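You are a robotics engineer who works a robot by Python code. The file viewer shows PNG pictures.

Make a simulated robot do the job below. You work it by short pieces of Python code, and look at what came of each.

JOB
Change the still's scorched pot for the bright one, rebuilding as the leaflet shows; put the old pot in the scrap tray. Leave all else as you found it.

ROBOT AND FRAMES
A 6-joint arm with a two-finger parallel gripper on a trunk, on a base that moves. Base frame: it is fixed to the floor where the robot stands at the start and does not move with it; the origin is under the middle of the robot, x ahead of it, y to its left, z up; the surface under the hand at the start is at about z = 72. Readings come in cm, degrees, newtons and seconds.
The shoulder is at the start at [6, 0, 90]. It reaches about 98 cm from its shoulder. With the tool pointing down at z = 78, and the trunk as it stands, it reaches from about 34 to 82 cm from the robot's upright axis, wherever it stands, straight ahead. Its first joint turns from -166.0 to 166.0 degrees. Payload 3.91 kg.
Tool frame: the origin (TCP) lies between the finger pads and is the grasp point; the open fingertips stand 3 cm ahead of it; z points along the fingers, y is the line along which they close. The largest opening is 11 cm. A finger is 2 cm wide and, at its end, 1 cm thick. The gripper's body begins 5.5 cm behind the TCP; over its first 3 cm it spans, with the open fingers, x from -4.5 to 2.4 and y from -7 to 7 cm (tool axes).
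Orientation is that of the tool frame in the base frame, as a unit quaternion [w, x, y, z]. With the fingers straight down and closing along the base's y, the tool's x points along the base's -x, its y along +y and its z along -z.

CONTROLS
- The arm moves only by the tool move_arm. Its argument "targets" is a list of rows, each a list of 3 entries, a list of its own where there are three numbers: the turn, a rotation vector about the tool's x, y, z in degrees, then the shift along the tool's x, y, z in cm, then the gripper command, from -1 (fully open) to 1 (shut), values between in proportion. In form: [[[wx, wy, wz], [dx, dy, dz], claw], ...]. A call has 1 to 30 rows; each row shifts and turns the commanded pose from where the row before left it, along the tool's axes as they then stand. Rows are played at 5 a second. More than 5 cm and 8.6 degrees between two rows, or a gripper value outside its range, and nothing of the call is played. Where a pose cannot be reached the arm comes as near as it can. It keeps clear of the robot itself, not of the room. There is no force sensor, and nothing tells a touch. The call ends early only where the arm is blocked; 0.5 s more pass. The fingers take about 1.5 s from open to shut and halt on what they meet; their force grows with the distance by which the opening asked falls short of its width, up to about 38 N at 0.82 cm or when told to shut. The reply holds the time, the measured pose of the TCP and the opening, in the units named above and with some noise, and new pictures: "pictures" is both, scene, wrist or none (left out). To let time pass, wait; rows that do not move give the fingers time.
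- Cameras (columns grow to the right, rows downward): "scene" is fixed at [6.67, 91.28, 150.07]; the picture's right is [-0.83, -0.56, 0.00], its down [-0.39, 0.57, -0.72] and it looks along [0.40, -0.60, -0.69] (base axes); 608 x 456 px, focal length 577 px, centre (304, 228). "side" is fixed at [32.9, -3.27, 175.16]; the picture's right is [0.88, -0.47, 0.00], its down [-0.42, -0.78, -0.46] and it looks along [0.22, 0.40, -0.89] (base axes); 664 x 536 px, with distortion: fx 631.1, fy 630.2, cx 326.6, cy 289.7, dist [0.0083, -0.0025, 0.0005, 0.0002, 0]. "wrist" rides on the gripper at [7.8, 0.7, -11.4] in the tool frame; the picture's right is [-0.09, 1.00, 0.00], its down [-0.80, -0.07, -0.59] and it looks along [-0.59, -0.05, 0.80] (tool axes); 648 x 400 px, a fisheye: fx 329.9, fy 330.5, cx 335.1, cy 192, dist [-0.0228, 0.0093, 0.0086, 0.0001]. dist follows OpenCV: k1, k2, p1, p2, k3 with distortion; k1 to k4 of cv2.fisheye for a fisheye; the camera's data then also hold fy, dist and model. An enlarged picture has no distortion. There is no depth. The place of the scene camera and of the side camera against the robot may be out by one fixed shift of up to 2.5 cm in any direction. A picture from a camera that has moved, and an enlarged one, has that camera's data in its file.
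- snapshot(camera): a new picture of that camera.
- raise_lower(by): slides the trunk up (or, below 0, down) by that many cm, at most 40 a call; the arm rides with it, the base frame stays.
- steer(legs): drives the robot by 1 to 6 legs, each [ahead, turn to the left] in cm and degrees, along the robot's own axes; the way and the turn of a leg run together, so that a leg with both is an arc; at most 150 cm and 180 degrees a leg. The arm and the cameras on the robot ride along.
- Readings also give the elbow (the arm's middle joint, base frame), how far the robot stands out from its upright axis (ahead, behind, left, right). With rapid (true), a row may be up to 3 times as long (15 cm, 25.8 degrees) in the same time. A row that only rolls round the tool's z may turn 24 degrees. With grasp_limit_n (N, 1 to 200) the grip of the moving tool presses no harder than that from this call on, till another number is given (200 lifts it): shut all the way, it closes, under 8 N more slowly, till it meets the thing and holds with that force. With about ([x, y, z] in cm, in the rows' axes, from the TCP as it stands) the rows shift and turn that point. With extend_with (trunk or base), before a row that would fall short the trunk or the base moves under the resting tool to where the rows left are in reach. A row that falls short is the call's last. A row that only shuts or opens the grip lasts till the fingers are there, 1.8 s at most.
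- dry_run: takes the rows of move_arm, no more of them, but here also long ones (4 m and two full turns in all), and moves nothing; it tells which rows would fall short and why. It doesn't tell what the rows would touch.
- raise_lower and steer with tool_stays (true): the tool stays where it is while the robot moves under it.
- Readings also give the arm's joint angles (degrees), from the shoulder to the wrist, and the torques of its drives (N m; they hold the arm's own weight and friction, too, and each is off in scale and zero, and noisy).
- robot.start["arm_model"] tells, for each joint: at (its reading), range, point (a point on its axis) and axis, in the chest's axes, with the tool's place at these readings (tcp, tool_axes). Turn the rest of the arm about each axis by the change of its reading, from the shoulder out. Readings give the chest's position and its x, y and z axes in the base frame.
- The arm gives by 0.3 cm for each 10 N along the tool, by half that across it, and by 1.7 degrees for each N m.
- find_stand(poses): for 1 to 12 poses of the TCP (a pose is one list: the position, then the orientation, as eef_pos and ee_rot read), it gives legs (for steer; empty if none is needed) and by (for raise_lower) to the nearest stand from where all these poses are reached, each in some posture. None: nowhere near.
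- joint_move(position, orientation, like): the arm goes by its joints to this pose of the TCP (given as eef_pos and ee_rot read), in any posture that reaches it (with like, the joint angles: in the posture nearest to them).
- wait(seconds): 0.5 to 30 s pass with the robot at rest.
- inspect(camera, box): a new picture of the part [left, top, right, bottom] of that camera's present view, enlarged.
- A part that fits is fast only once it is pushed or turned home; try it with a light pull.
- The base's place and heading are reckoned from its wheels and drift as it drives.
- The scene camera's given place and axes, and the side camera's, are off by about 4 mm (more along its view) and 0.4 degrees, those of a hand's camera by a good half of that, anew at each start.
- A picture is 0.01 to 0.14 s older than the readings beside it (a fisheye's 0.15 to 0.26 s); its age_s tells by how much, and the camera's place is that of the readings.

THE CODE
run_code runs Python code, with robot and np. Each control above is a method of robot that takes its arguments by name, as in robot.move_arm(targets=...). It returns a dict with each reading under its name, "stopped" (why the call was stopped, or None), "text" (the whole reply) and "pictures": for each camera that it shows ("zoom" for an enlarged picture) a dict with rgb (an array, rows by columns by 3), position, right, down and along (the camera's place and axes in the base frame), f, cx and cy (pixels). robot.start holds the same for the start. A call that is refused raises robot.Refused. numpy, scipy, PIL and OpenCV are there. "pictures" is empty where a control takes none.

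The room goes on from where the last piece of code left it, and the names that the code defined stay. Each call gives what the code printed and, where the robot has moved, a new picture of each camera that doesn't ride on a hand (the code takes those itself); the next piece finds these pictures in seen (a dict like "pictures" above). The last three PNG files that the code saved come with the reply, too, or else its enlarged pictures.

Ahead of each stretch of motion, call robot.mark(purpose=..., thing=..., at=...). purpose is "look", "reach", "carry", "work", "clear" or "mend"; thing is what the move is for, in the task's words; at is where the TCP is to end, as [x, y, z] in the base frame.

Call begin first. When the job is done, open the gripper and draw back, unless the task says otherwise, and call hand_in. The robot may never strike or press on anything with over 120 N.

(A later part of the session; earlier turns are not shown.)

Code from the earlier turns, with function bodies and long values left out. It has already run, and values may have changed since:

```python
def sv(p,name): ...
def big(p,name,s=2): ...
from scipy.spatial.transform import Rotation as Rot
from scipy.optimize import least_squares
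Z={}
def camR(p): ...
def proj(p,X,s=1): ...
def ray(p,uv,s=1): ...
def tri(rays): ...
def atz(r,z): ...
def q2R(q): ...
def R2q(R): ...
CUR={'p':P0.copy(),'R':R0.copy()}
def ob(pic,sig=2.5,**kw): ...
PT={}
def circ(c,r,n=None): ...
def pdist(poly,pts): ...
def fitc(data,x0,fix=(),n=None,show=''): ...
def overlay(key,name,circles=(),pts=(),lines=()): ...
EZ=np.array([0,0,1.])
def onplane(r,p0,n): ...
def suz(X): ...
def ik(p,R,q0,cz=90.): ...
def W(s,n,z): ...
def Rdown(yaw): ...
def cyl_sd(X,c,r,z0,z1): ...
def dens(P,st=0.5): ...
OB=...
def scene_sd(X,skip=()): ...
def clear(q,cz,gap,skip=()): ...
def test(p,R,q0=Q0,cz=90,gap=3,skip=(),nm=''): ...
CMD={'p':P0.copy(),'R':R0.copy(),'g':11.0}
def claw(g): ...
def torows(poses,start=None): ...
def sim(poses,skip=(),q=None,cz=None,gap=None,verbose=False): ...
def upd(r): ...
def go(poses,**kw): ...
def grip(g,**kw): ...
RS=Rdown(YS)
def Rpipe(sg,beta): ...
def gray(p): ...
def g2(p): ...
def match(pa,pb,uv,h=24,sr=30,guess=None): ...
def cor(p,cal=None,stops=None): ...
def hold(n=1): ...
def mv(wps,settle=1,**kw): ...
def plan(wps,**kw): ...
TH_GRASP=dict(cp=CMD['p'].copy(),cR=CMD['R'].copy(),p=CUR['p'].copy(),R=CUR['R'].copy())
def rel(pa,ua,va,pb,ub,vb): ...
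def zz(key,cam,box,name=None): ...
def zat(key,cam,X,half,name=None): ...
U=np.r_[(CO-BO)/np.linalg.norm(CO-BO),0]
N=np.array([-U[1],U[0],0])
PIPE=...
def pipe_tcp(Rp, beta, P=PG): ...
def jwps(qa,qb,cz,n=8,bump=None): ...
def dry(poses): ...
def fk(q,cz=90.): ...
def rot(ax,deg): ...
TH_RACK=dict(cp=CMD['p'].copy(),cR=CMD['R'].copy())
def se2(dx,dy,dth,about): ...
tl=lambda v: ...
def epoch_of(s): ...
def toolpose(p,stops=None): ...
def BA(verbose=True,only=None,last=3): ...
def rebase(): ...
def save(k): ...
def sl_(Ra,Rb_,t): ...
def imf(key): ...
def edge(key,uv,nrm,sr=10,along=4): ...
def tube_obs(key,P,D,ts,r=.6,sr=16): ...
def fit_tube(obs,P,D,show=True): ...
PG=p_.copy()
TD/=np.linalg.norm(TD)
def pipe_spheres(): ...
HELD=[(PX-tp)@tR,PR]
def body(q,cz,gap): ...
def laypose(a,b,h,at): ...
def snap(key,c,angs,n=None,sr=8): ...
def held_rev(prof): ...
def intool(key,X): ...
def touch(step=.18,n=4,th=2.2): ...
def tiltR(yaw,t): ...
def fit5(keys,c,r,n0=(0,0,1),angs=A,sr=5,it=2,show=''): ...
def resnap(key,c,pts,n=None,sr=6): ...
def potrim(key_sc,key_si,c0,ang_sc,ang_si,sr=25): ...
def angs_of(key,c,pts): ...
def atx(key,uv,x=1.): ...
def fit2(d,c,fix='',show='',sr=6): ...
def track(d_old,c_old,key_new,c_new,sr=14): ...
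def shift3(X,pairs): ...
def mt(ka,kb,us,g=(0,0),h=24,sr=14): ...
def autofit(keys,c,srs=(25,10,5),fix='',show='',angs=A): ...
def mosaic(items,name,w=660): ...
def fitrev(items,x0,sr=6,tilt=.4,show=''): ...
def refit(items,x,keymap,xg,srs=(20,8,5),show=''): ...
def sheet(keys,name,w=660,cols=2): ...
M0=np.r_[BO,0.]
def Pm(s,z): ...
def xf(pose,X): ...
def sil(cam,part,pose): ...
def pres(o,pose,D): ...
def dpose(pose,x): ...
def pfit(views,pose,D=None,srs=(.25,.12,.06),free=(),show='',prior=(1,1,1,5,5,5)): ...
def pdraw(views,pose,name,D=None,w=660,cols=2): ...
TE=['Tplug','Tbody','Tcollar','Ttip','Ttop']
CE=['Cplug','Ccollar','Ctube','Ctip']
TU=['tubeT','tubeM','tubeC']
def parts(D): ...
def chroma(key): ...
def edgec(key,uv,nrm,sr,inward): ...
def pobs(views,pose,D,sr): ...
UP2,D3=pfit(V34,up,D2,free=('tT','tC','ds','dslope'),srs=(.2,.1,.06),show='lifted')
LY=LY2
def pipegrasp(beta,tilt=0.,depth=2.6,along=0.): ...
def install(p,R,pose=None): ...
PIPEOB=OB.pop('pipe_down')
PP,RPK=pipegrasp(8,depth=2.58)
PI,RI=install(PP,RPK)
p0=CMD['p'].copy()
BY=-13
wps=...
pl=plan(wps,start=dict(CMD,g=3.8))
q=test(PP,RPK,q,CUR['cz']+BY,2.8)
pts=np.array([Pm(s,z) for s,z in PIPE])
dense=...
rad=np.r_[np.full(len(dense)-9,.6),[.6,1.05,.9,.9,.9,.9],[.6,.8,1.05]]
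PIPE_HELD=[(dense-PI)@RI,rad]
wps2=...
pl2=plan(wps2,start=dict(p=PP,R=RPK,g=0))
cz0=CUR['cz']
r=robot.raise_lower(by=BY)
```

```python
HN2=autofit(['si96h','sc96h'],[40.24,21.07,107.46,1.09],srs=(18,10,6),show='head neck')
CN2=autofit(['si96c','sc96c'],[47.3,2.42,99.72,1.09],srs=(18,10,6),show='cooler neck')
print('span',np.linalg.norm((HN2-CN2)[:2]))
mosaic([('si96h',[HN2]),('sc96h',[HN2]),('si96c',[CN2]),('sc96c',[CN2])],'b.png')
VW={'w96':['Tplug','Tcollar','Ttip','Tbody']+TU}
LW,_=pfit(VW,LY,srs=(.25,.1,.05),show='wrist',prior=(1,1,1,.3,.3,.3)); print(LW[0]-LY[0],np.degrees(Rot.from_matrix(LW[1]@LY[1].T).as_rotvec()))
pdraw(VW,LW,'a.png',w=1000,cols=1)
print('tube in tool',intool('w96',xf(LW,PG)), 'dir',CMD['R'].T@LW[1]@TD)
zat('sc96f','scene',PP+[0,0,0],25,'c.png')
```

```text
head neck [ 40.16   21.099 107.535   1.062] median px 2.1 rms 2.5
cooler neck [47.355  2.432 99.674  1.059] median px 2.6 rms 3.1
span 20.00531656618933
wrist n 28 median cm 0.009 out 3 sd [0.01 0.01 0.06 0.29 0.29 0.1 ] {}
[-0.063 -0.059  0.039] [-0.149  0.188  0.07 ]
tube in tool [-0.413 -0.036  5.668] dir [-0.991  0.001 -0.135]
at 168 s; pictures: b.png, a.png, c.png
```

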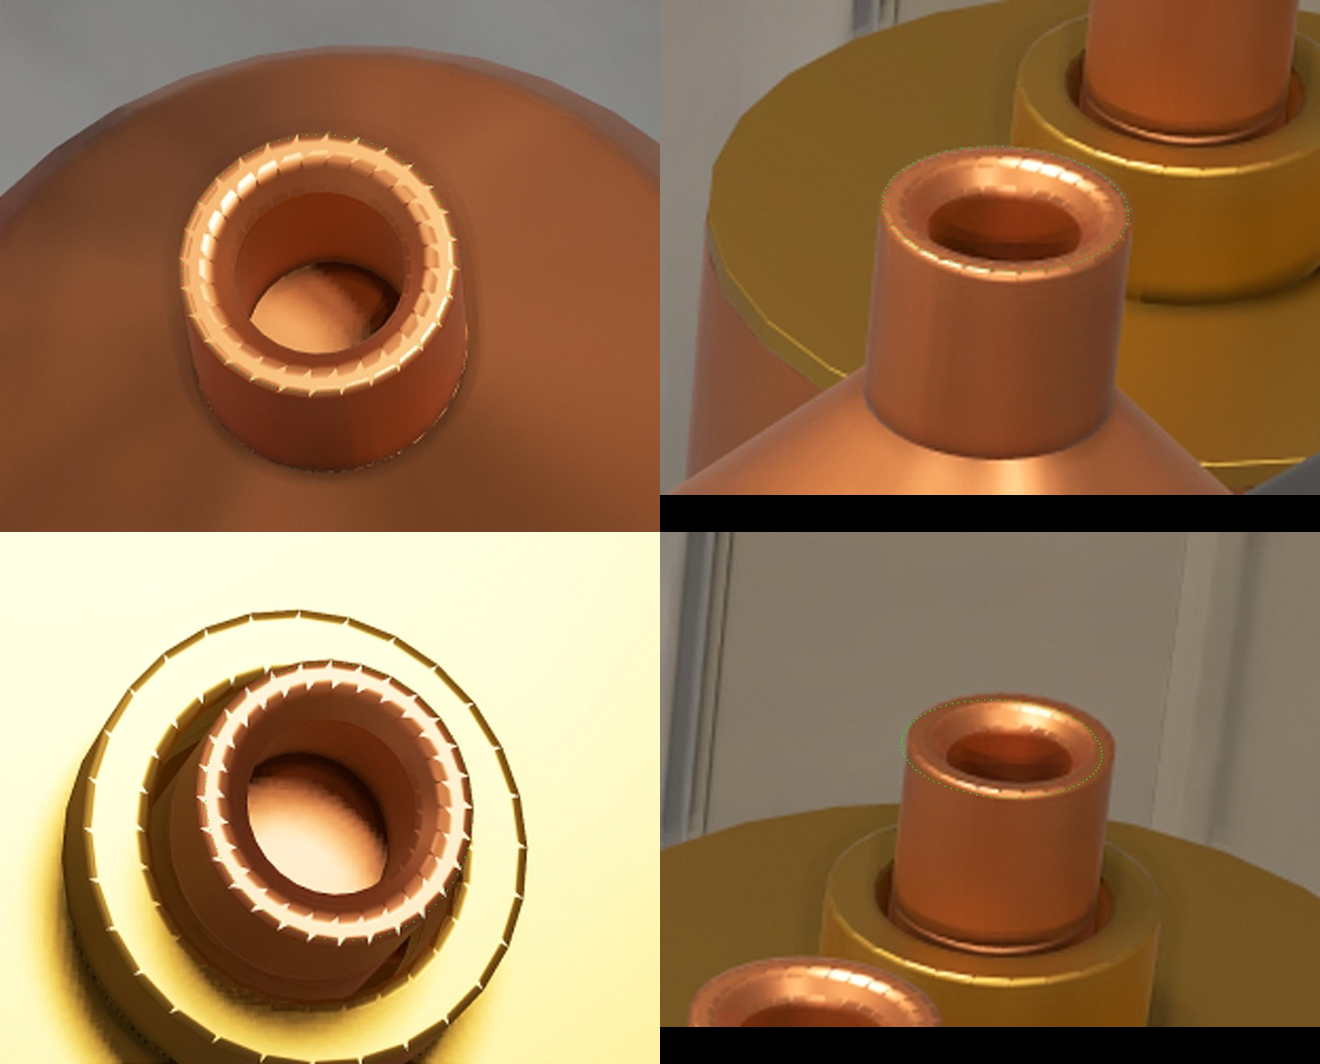

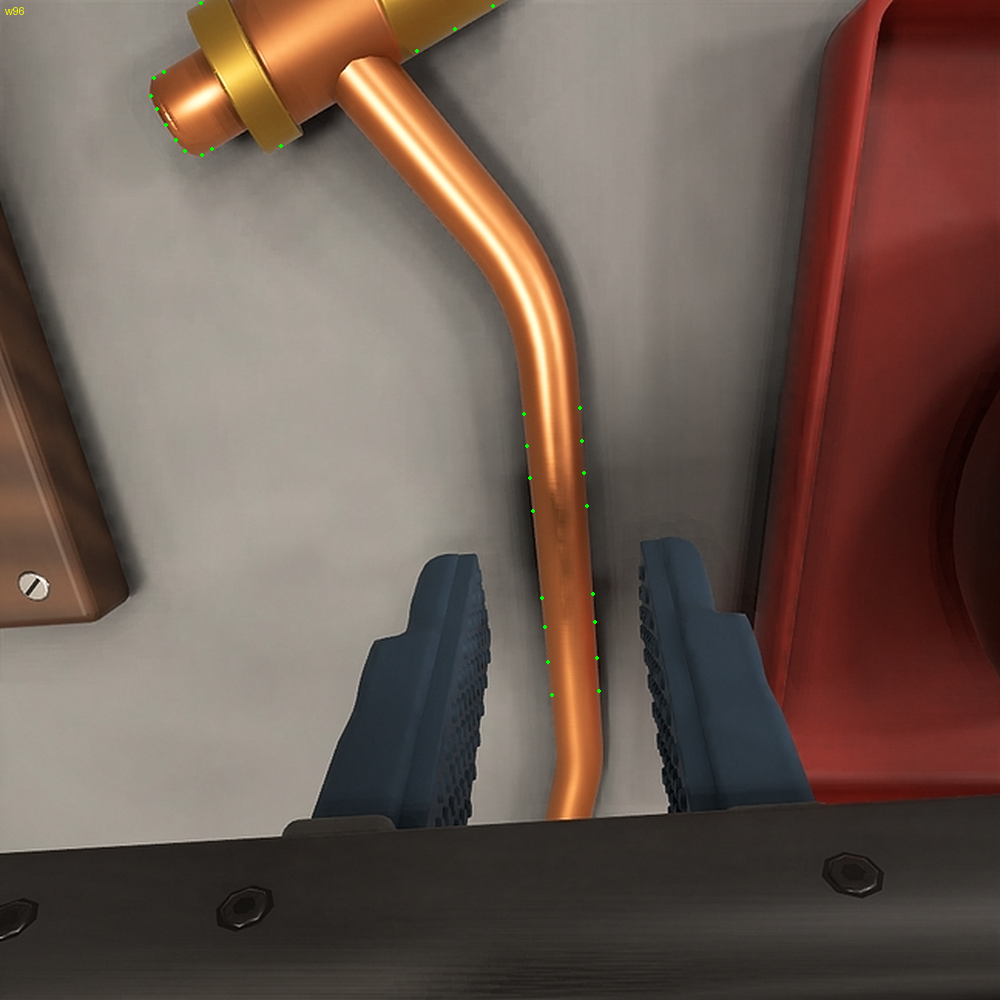

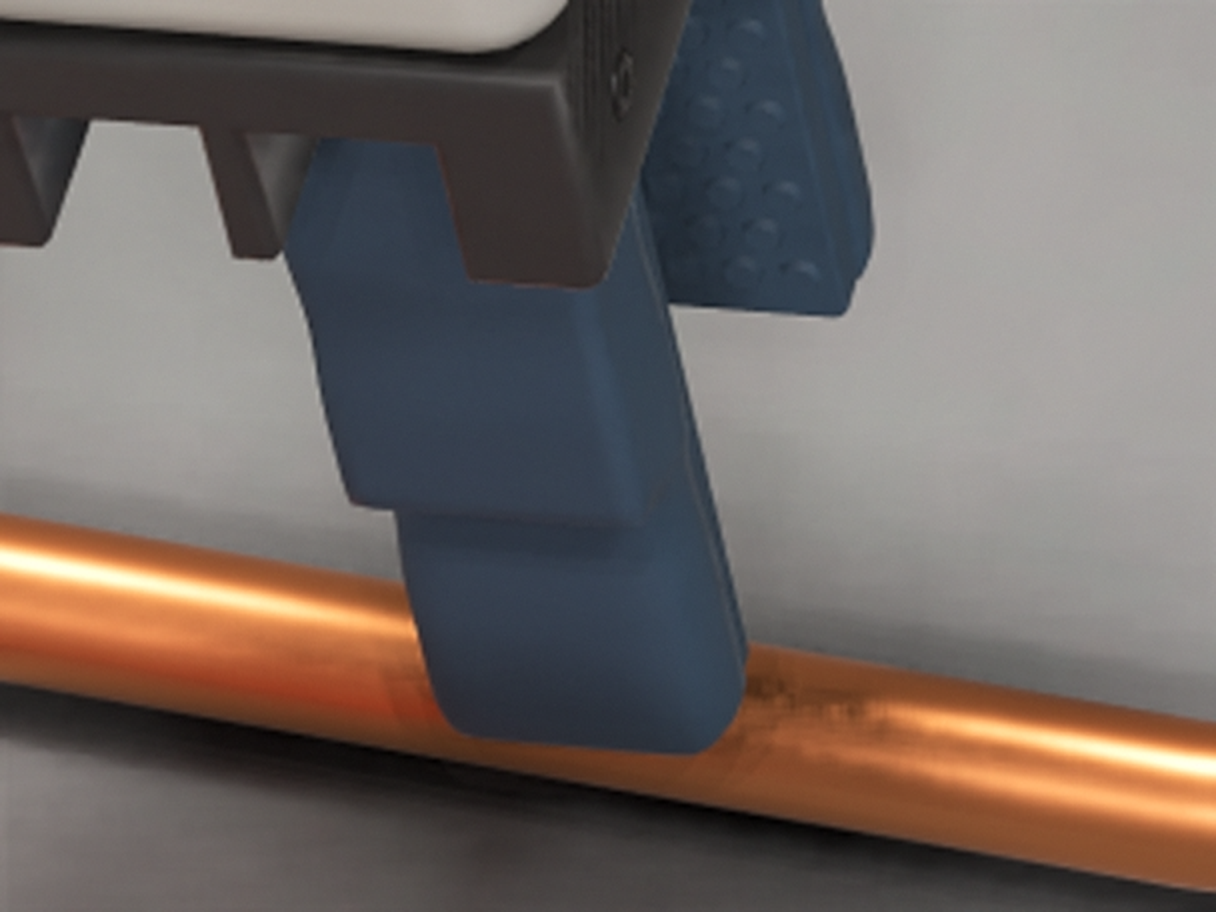

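```python
PP2=PP+[-.06,-.05,.06]
robot.mark(purpose='reach',thing='pipe',at=PP2.tolist())
t0=CUR['tq'][1]
go([(PP2+[0,0,z],RPK,2.8) for z in (2.4,1.4,.6,.15,0,0,0)]); print(CUR['tq'][1]-t0)
zz('w97','wrist',[160,0,480,260])
VW={'w97':['Tplug','Tcollar','Ttip','Tbody','Ttop']+TU}
LW,_=pfit(VW,LW,srs=(.25,.1,.05),show='wrist',prior=(1,1,1,.3,.3,.3)); print(LW[0]-LY[0],np.degrees(Rot.from_matrix(LW[1]@LY[1].T).as_rotvec()))
pdraw(VW,LW,'a.png',w=1000,cols=1)
print('tube in tool',intool('w97',xf(LW,PG)), 'dir',CMD['R'].T@LW[1]@TD)
zat('sc97f','scene',PP+[0,0,-2],25,'c.png'); zat('si97f','side',PP+[0,0,-2],25,'b.png')
```

```text
t 169.0 stopped None pos [41.46 41.58 75.27] err [0.315 0.177 0.159] rot err [ 0.02 -0.2   0.37] gap 2.89 
  q [-41.2  47.5   0.   76.7   3.3  64.2  18. ] cz 88.89 tq [ -1.03 -35.35  -0.33  -5.51  -0.08   0.31   0.38]
-1.0500000000000043
wrist n 27 median cm 0.012 out 3 sd [0.01 0.01 0.06 0.32 0.3  0.11] {}
[ 0.003  0.022 -0.092] [-0.544  0.418  0.037]
tube in tool [-0.111  0.041  2.739] dir [-0.992  0.    -0.129]
at 169 s; pictures: scene, side, a.png, c.png, b.png
```

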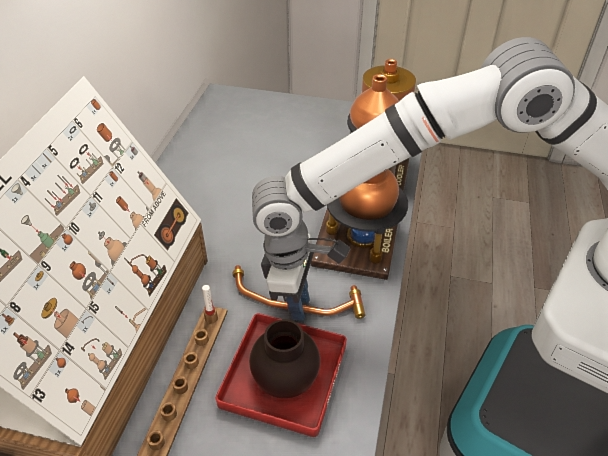

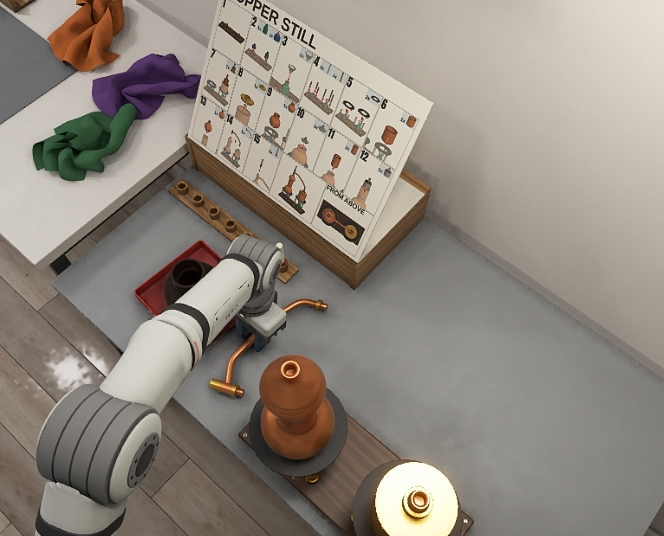

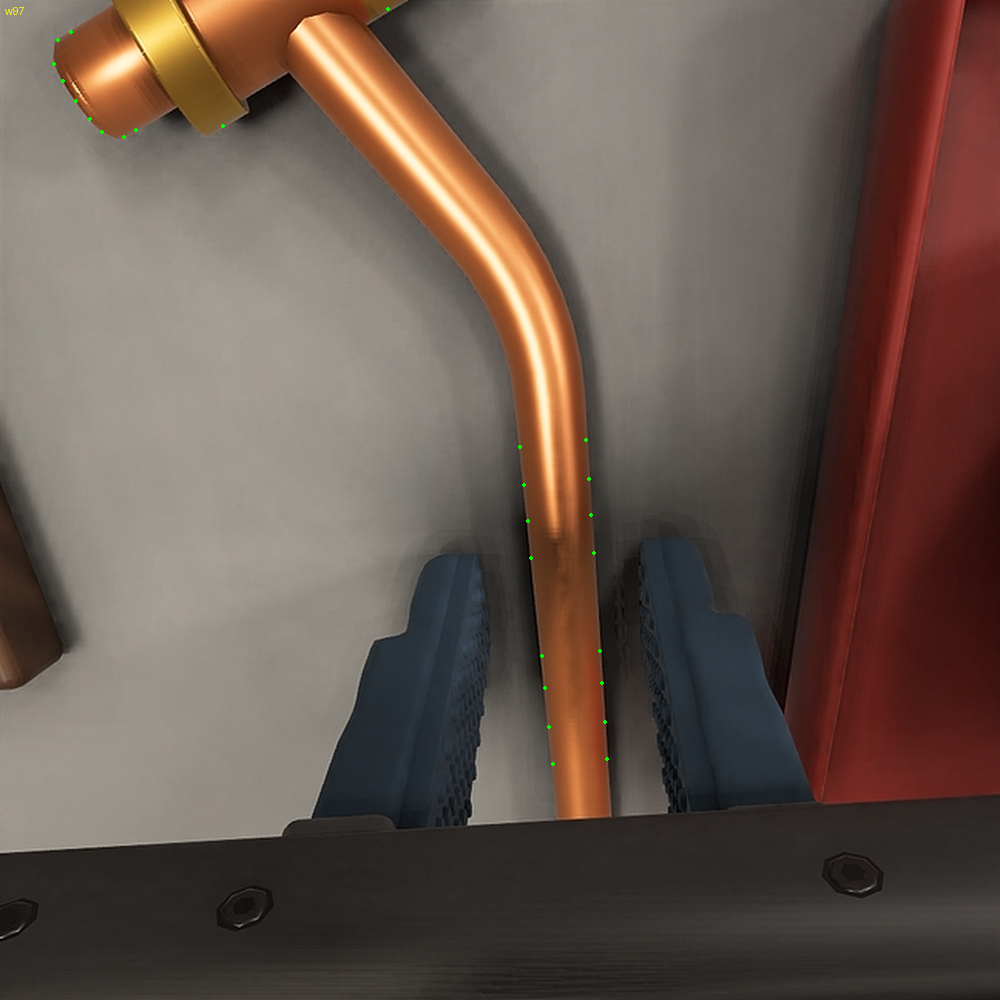

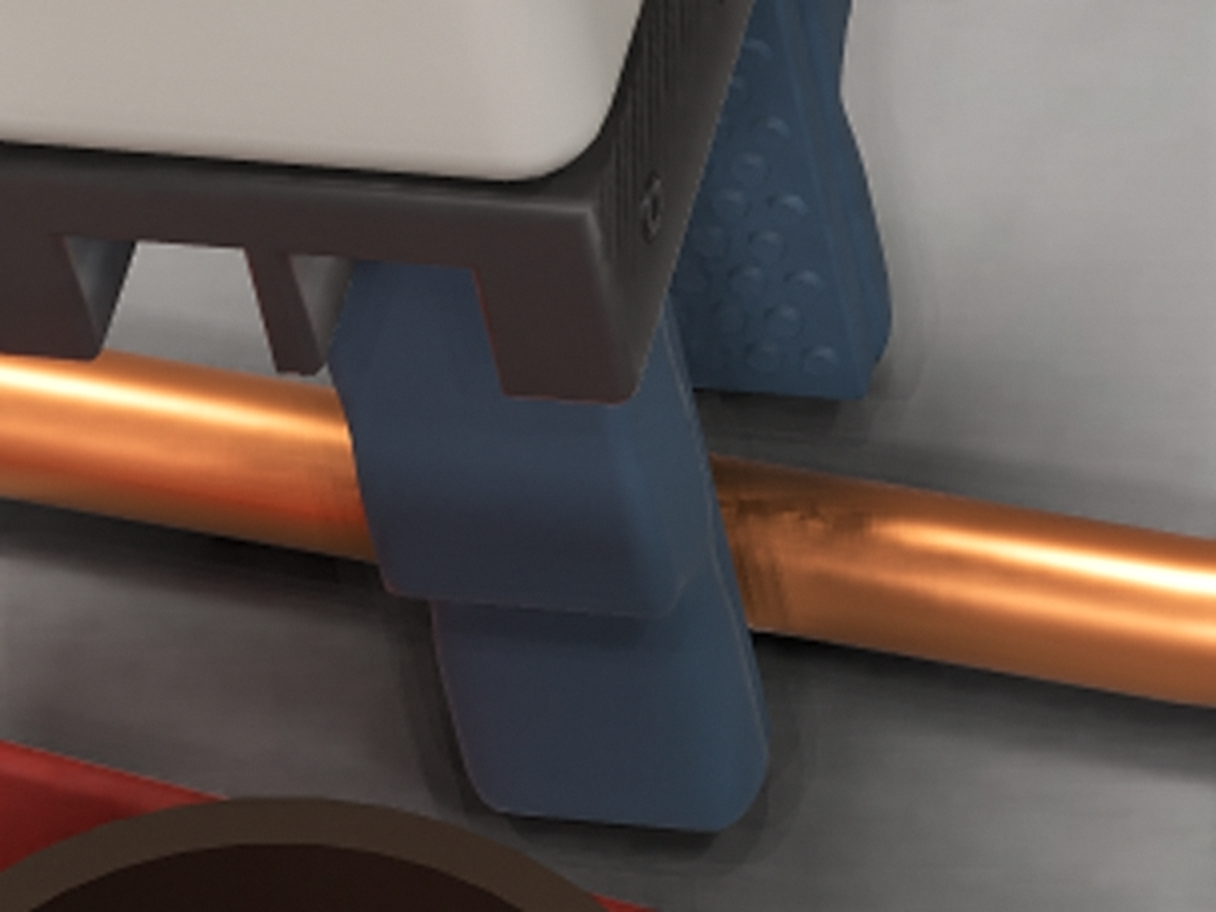

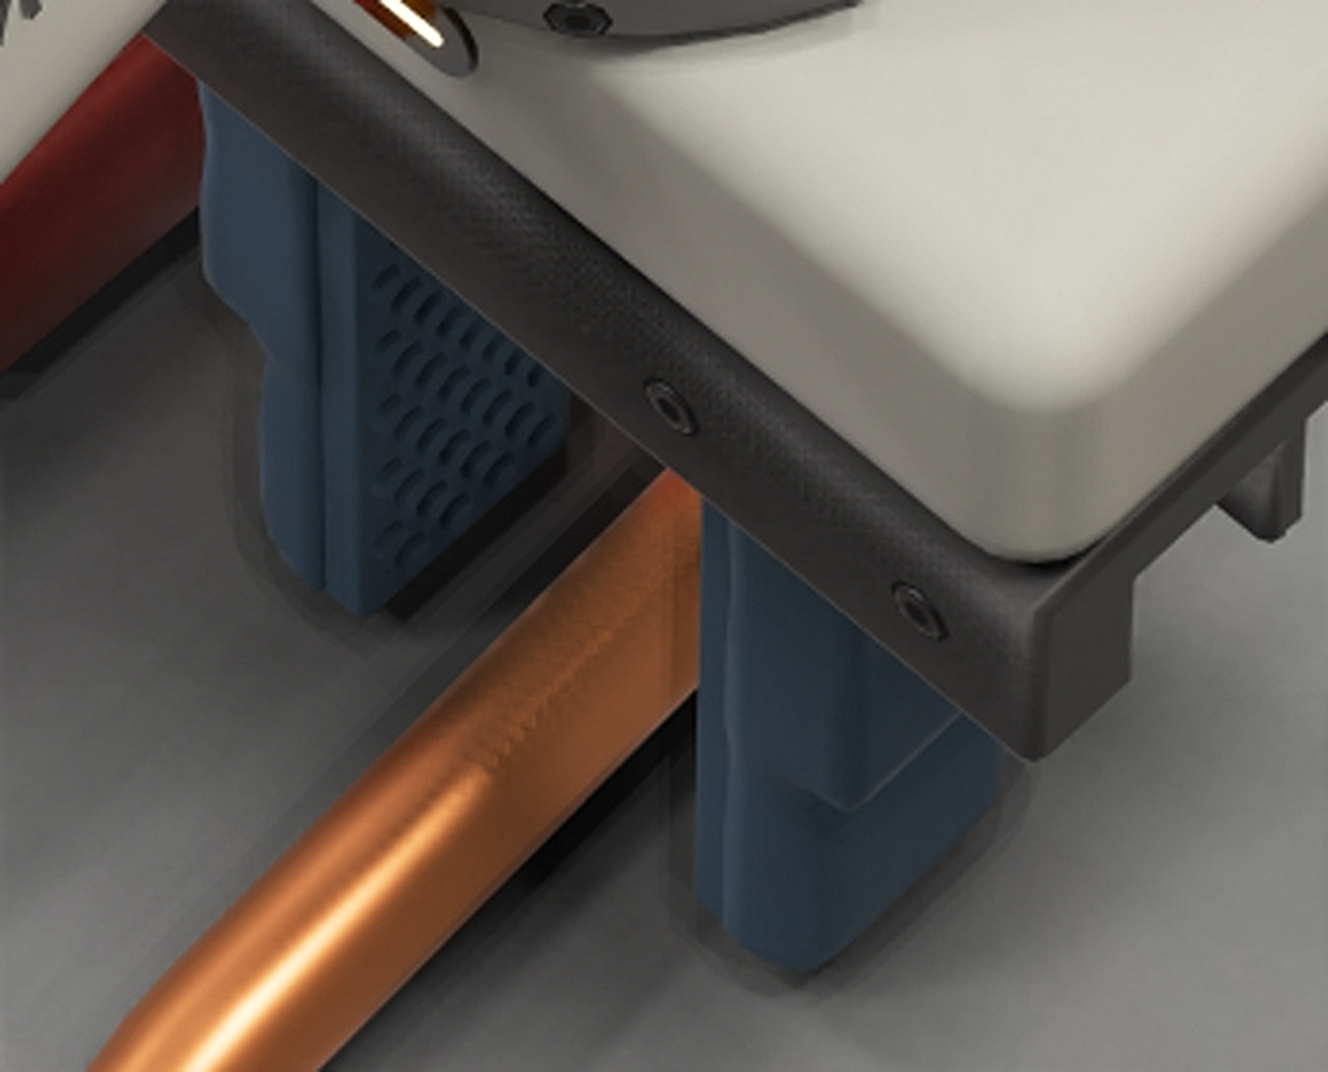

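```python
t0=CUR['tq'][1]
go([(CMD['p']+[0,0.02,-.19],RPK,2.8)]*2); print(CUR['tq'][1]-t0)
zz('w98','wrist',[160,0,480,260])
VW={'w98':['Tplug','Tcollar','Ttip','Tbody','Ttop']+TU}
L1,_=pfit(VW,LW,srs=(.2,.1,.05),show='wrist',prior=(1,1,1,.3,.3,.3)); print('tube in tool',intool('w98',xf(L1,PG)))
if CUR['tq'][1]-t0<4:
    go([(CMD['p'],RPK,0)],grasp_limit_n=28); save('pipe_pick')
    zz('w99b','wrist',[160,0,400,30],'a.png'); zz('w99','wrist',[160,0,480,260],'b.png')
```

```text
t 169.5 stopped None pos [41.16 41.55 75.11] err [0.015 0.127 0.189] rot err [-0.01 -0.09  0.26] gap 2.89 
  q [-41.3  47.6   0.   76.6   3.3  64.1  18.1] cz 88.89 tq [ -1.02 -33.84  -0.25  -5.05  -0.02   0.26   0.37]
1.509999999999998
wrist n 27 median cm 0.011 out 3 sd [0.01 0.01 0.06 0.3  0.29 0.11] {}
tube in tool [-0.114  0.014  2.75 ]
t 170.7 stopped None pos [41.37 41.59 75.13] err [0.225 0.167 0.209] rot err [-0.06  0.13  0.14] gap 1.08 
  q [-41.1  47.9   0.   76.2   3.5  64.7  18. ] cz 88.89 tq [ -0.77 -33.78  -0.34  -5.85  -0.16   0.34   0.38]
at 171 s; pictures: scene, side, a.png, b.png
```

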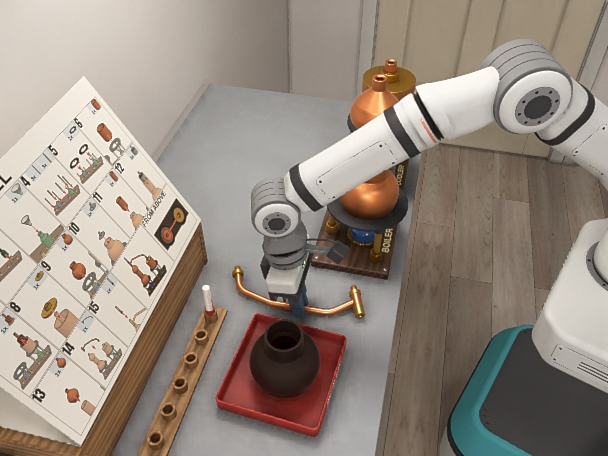

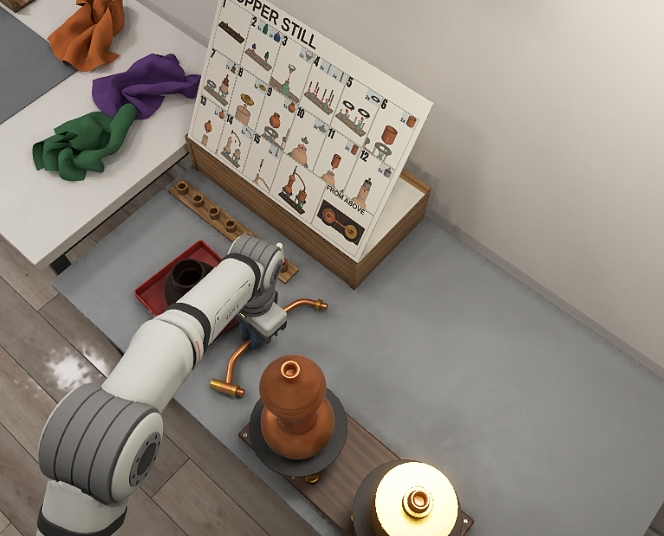

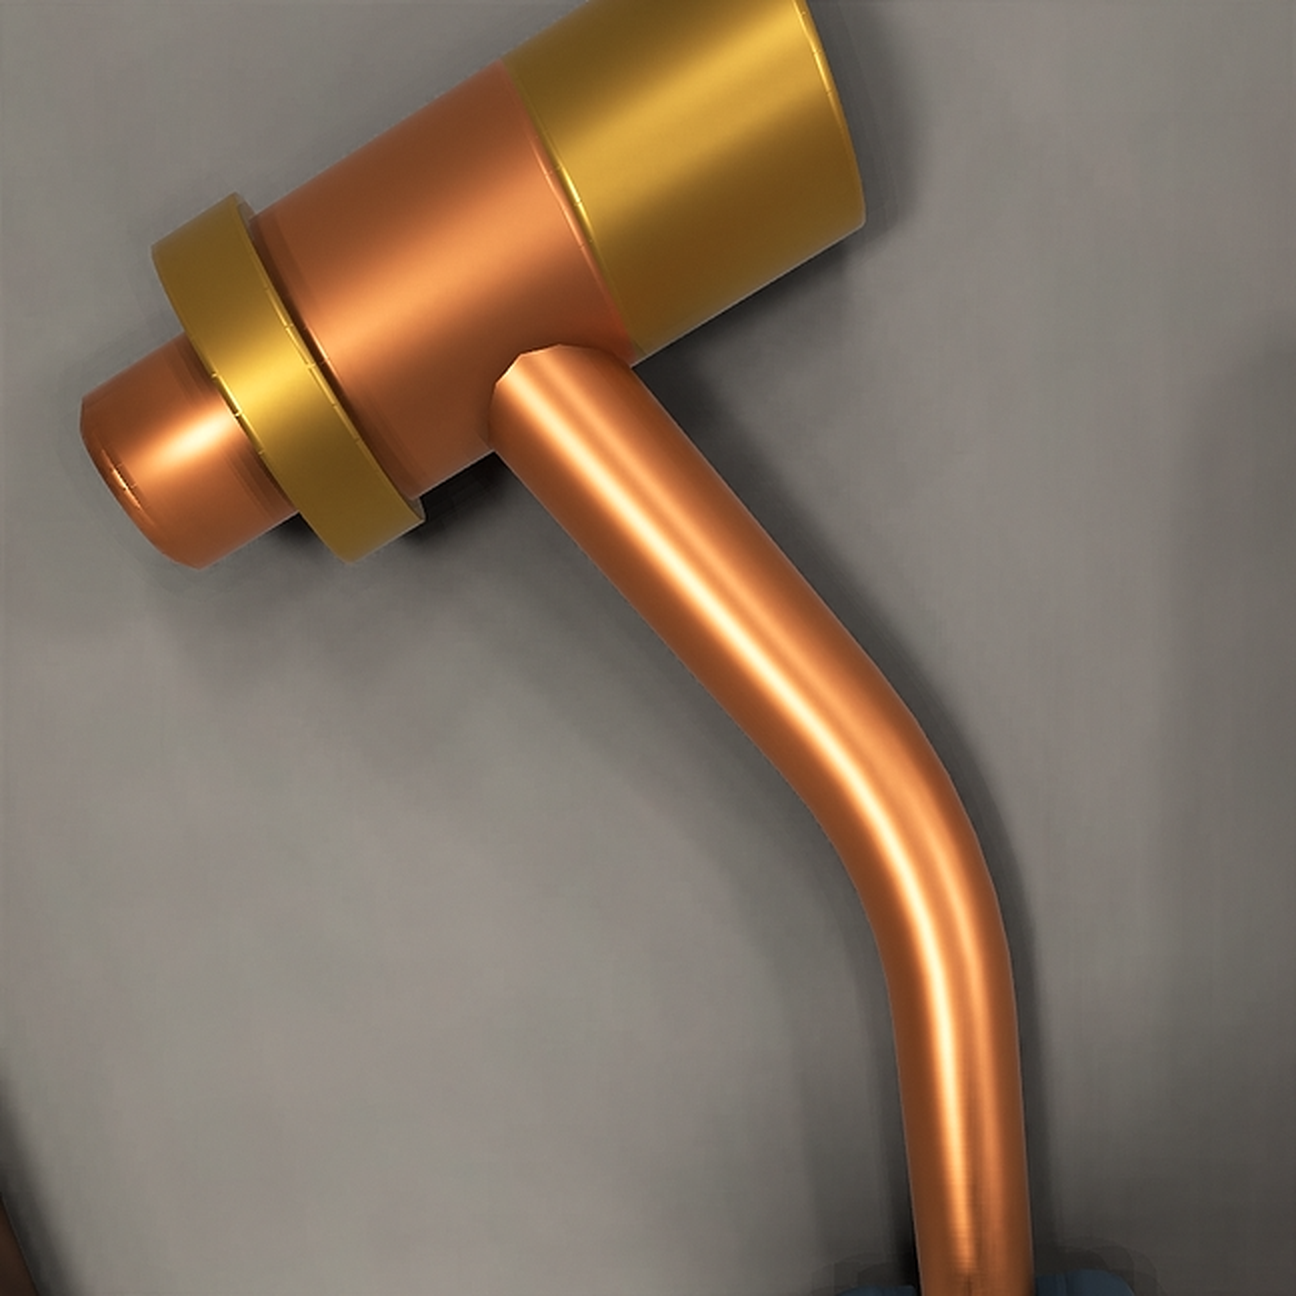

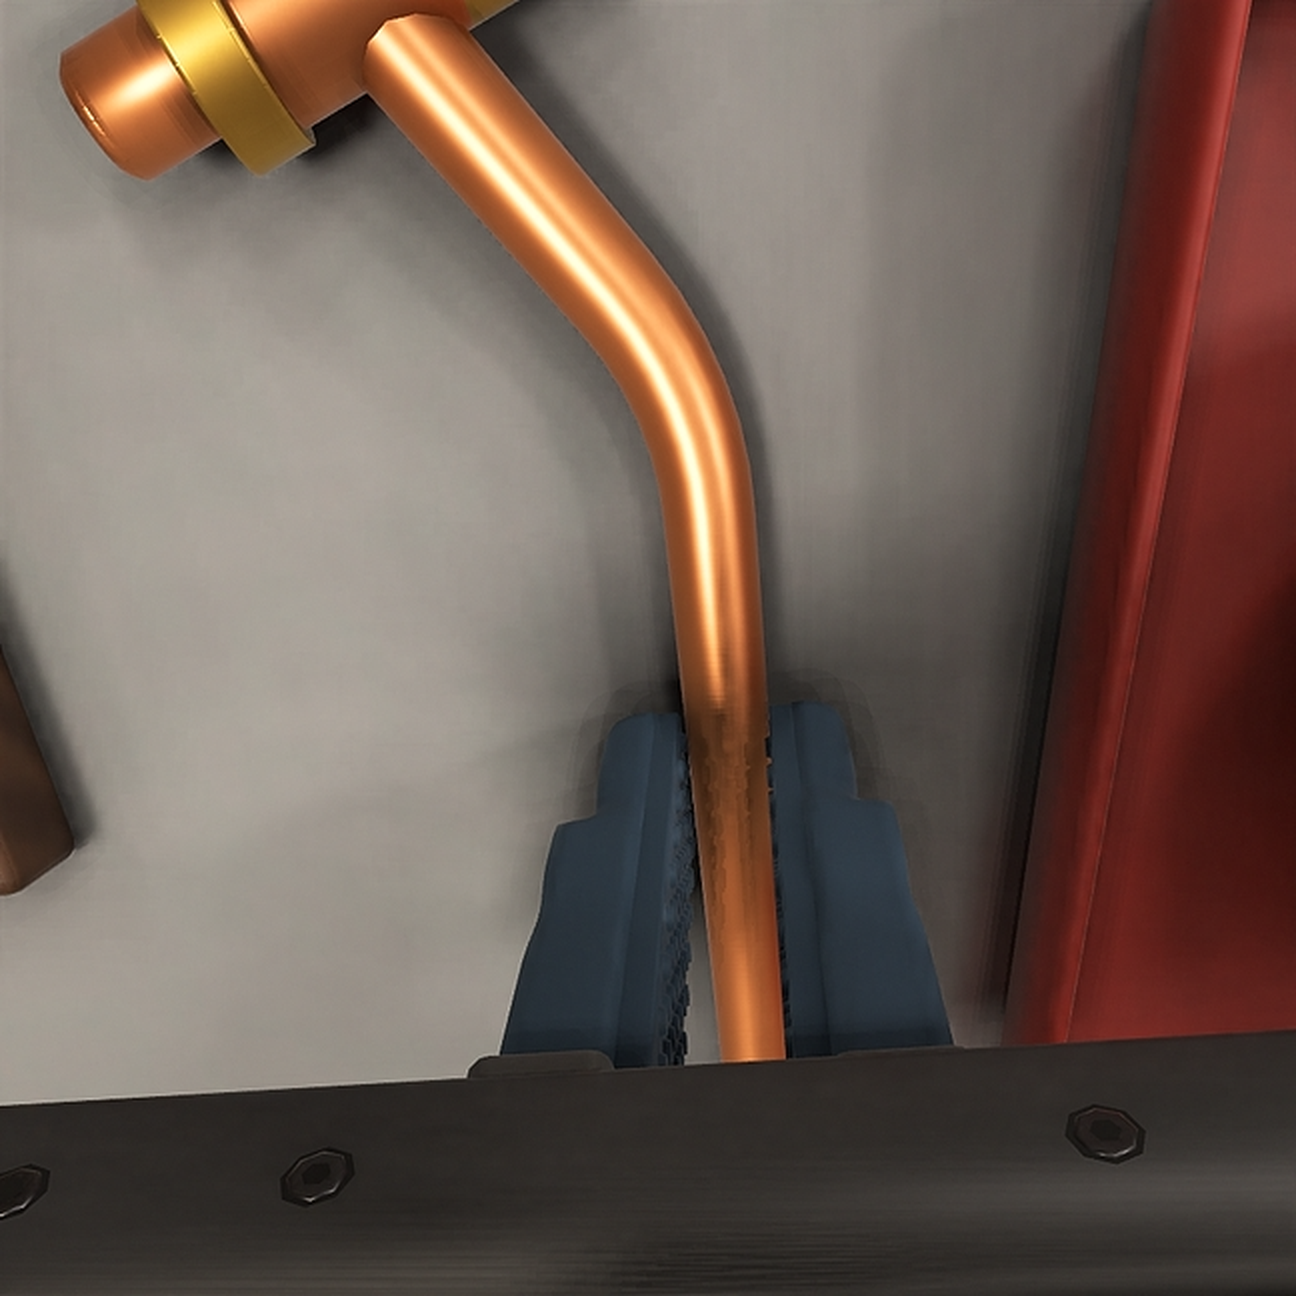

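```python
VW={'w99':['Tplug','Tcollar','Ttip']+TU,'w99b':TE+['tubeT']}
L2,_=pfit(VW,L1,srs=(.2,.1,.05),show='now',prior=(1,1,1,1,1,1)); print('tube in tool',intool('w99',xf(L2,PG)),CMD['R'].T@L2[1]@TD,CMD['R'].T@L2[1]@N)
V33={'w33':TU,'w33b':['Tbody','Ttop','Tcollar','tubeT']}
L3,_=pfit(V33,(PG,np.eye(3)),srs=(.2,.1,.05),show='outbound',prior=(1,1,1,1,1,1)); tp,tR=toolpose(Z['w33']); print('tube in tool',intool('w33',xf(L3,PG)),tR.T@L3[1]@TD,tR.T@L3[1]@N)
L4,_=pfit({'w34b':TE+['tubeT']},UP2,srs=(.2,.1,.05),show='outbound',prior=(1,1,1,1,1,1)); tp,tR=toolpose(Z['w34b']); print('tube in tool',intool('w34b',xf(L4,PG)),tR.T@L4[1]@TD,tR.T@L4[1]@N)
zat('si99f','side',PP+[0,0,-2],25,'b.png'); zat('sc99f','scene',PP+[0,0,-2],25,'c.png')
zat('si99T','side',xf(LY,Pm(0,109.3)),24); zat('si99C','side',xf(LY,Pm(20,100.3)),20); zat('sc99T','scene',xf(LY,Pm(0,109.3)),26); zat('sc99C','scene',xf(LY,Pm(20,100.3)),18)
VF={'sc99T':TE,'si99T':TE,'sc99C':CE,'si99C':CE,'si99f':['tubeT'],'sc99f':['tubeT']}
L5,_=pfit(VF,LY,show='fixed'); print(L5[0]-LY[0],np.degrees(Rot.from_matrix(L5[1]@LY[1].T).as_rotvec()),'plane normal',np.array([(L5[1]@N)@a for a in (U,N,EZ)]))
pdraw(VF,L5,'a.png')
```

```text
now n 50 median cm 0.010 out 1 sd [0.01 0.01 0.12 0.73 0.43 0.11] {}
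tube in tool [-0.14  -0.009  2.843] [-0.995 -0.004 -0.099] [-0.097 -0.141  0.985]
outbound n 31 median cm 0.008 out 0 sd [0.13 0.07 0.01 0.37 0.64 0.86] {}
tube in tool [-0.079 -0.     2.778] [-0.993 -0.    -0.117] [-0.117  0.015  0.993]
outbound n 24 median cm 0.008 out 0 sd [0.13 0.05 0.02 0.31 0.49 0.84] {}
tube in tool [0.026 0.017 2.478] [-0.986  0.005 -0.168] [-0.168  0.008  0.986]
fixed n 86 median cm 0.015 out 4 sd [0.01 0.   0.01 0.22 0.07 0.03] {}
[ 0.031  0.004 -0.012] [-0.015 -0.045  0.242] plane normal [ 0.132 -0.017 -0.991]
at 171 s; pictures: b.png, c.png, a.png
```

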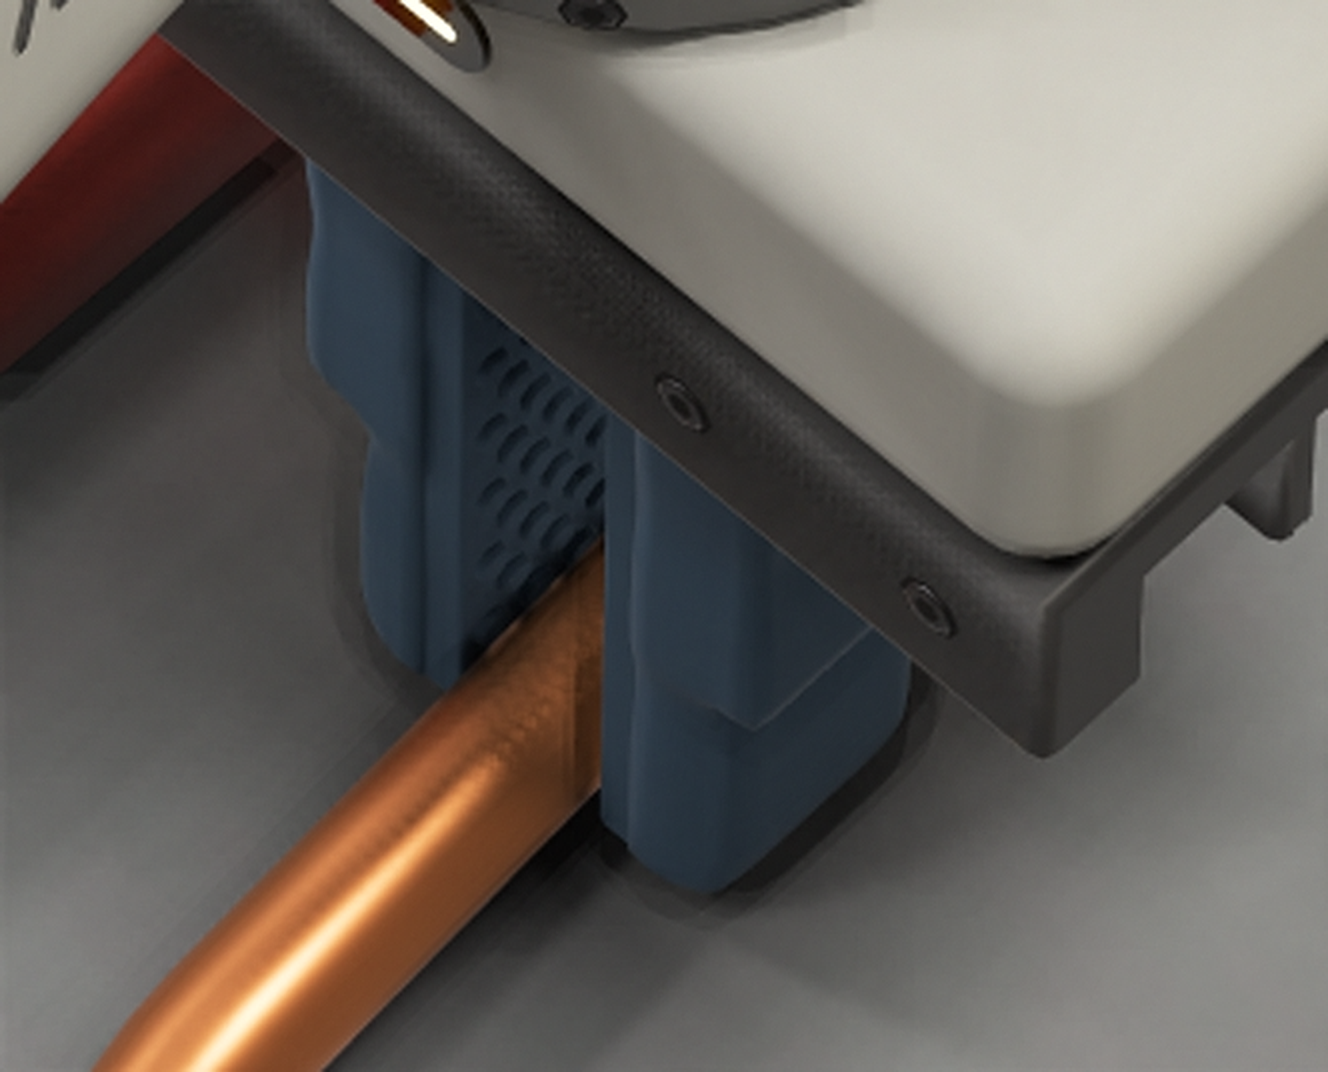

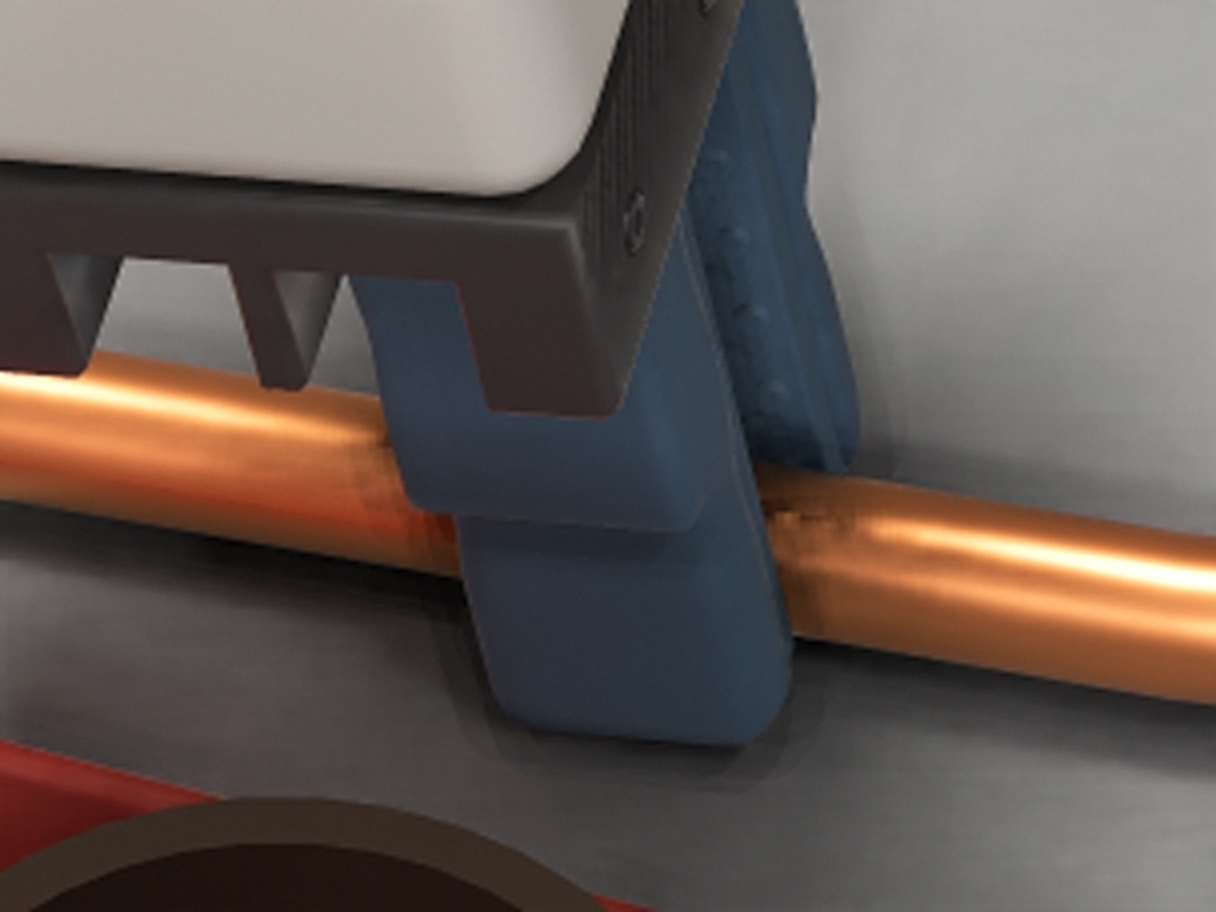

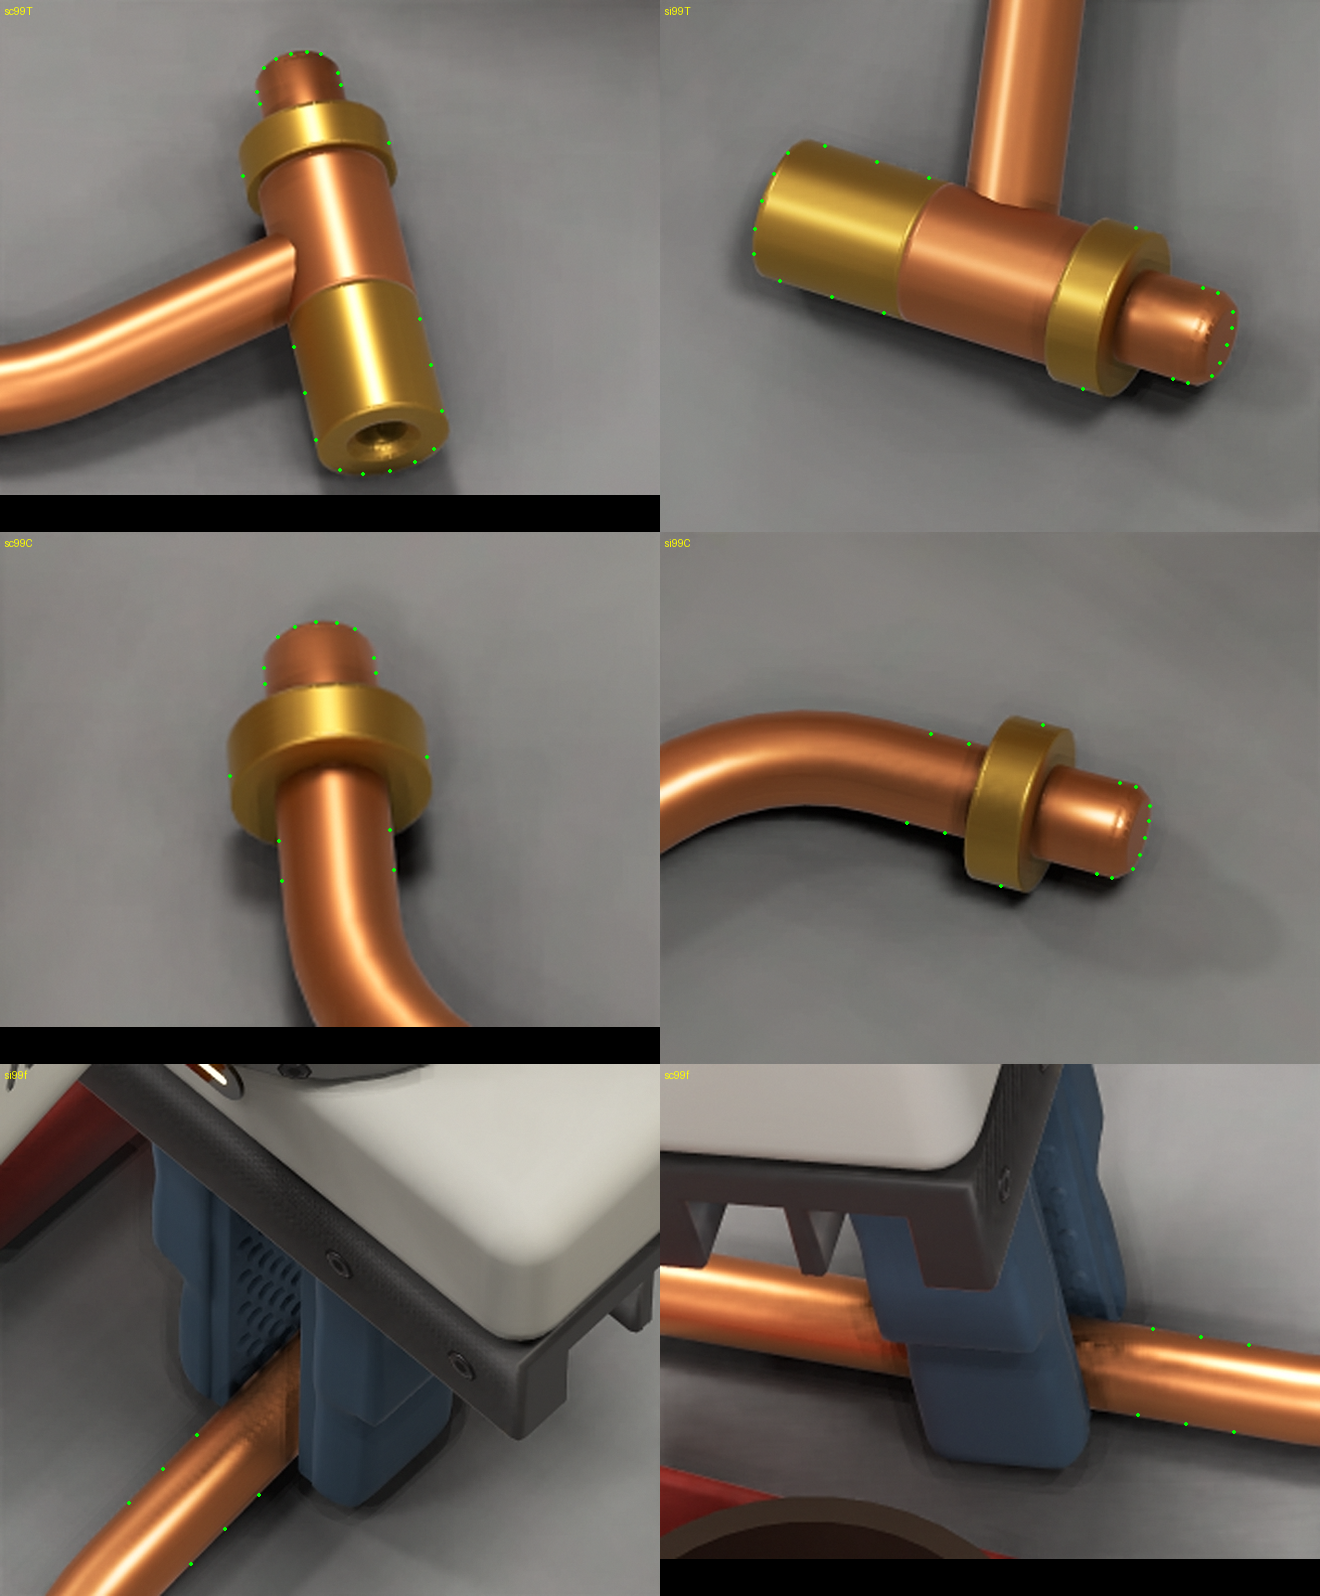

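```python
def toolfit(obs,p=None,R=None,rp=.25):
    p=CMD['p'] if p is None else p; R=CMD['R'] if R is None else R
    def un(x): return p+x[:3],Rot.from_rotvec(np.radians(x[3:])).as_matrix()@R
    def res(x):
        pp,RR_=un(x); return np.r_[np.concatenate([(proj(cor(Z[k]),pp+RR_@(PT[f] if isinstance(f,str) else np.array(f)),2)[0]-np.array(uv))/3 for k,f,uv in obs]),x[3:]/rp]
    s=least_squares(res,np.zeros(6)); print('tool err',s.x,'res',(s.fun[:-3]*3).round(1)); return un(s.x)
tp,tR=toolfit([('si99f','T_a',(929,607)),('si99f','T_b',(682,402)),('sc99f','T_d',(635,222))])
X=xf(L5,PG-((PG-M0)@N)*N); print('tube in tool',tR.T@(X-tp),tR.T@L5[1]@TD,tR.T@L5[1]@N,'low corner',(tp+tR@[-1,0,3])[2])
tp97,tR97=toolfit([('si97f','T_a',(918,612)),('si97f','T_b',(670,407)),('sc97f','T_d',(652,207))],*Z['si97f']['tool']); print(tp97,tp)
g=CUR['gap']/2
overlay('si99f','a.png',pts=[tp+tR@[1,-g,3],tp+tR@[1,-g-1,3],tp+tR@[-1,-g-1,3],X+1*tR[:,0]-.59*tR[:,1]])
```

```text
tool err [ 0.088  0.021  0.103 -0.026 -0.009  0.14 ] res [ 0.1 -0.6 -0.9  1.5 -1.2 -0.4]
tube in tool [-0.005  0.013  2.564] [-0.99   0.002 -0.14 ] [-0.139 -0.132  0.982] low corner 71.90400981542372
tool err [-0.004 -0.021  0.066 -0.026 -0.009  0.146] res [-0.2 -0.5 -0.5  1.3 -1.1 -0.4]
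[41.141 41.382 75.178] [41.233 41.444 75.024]
at 171 s; pictures: a.png
```

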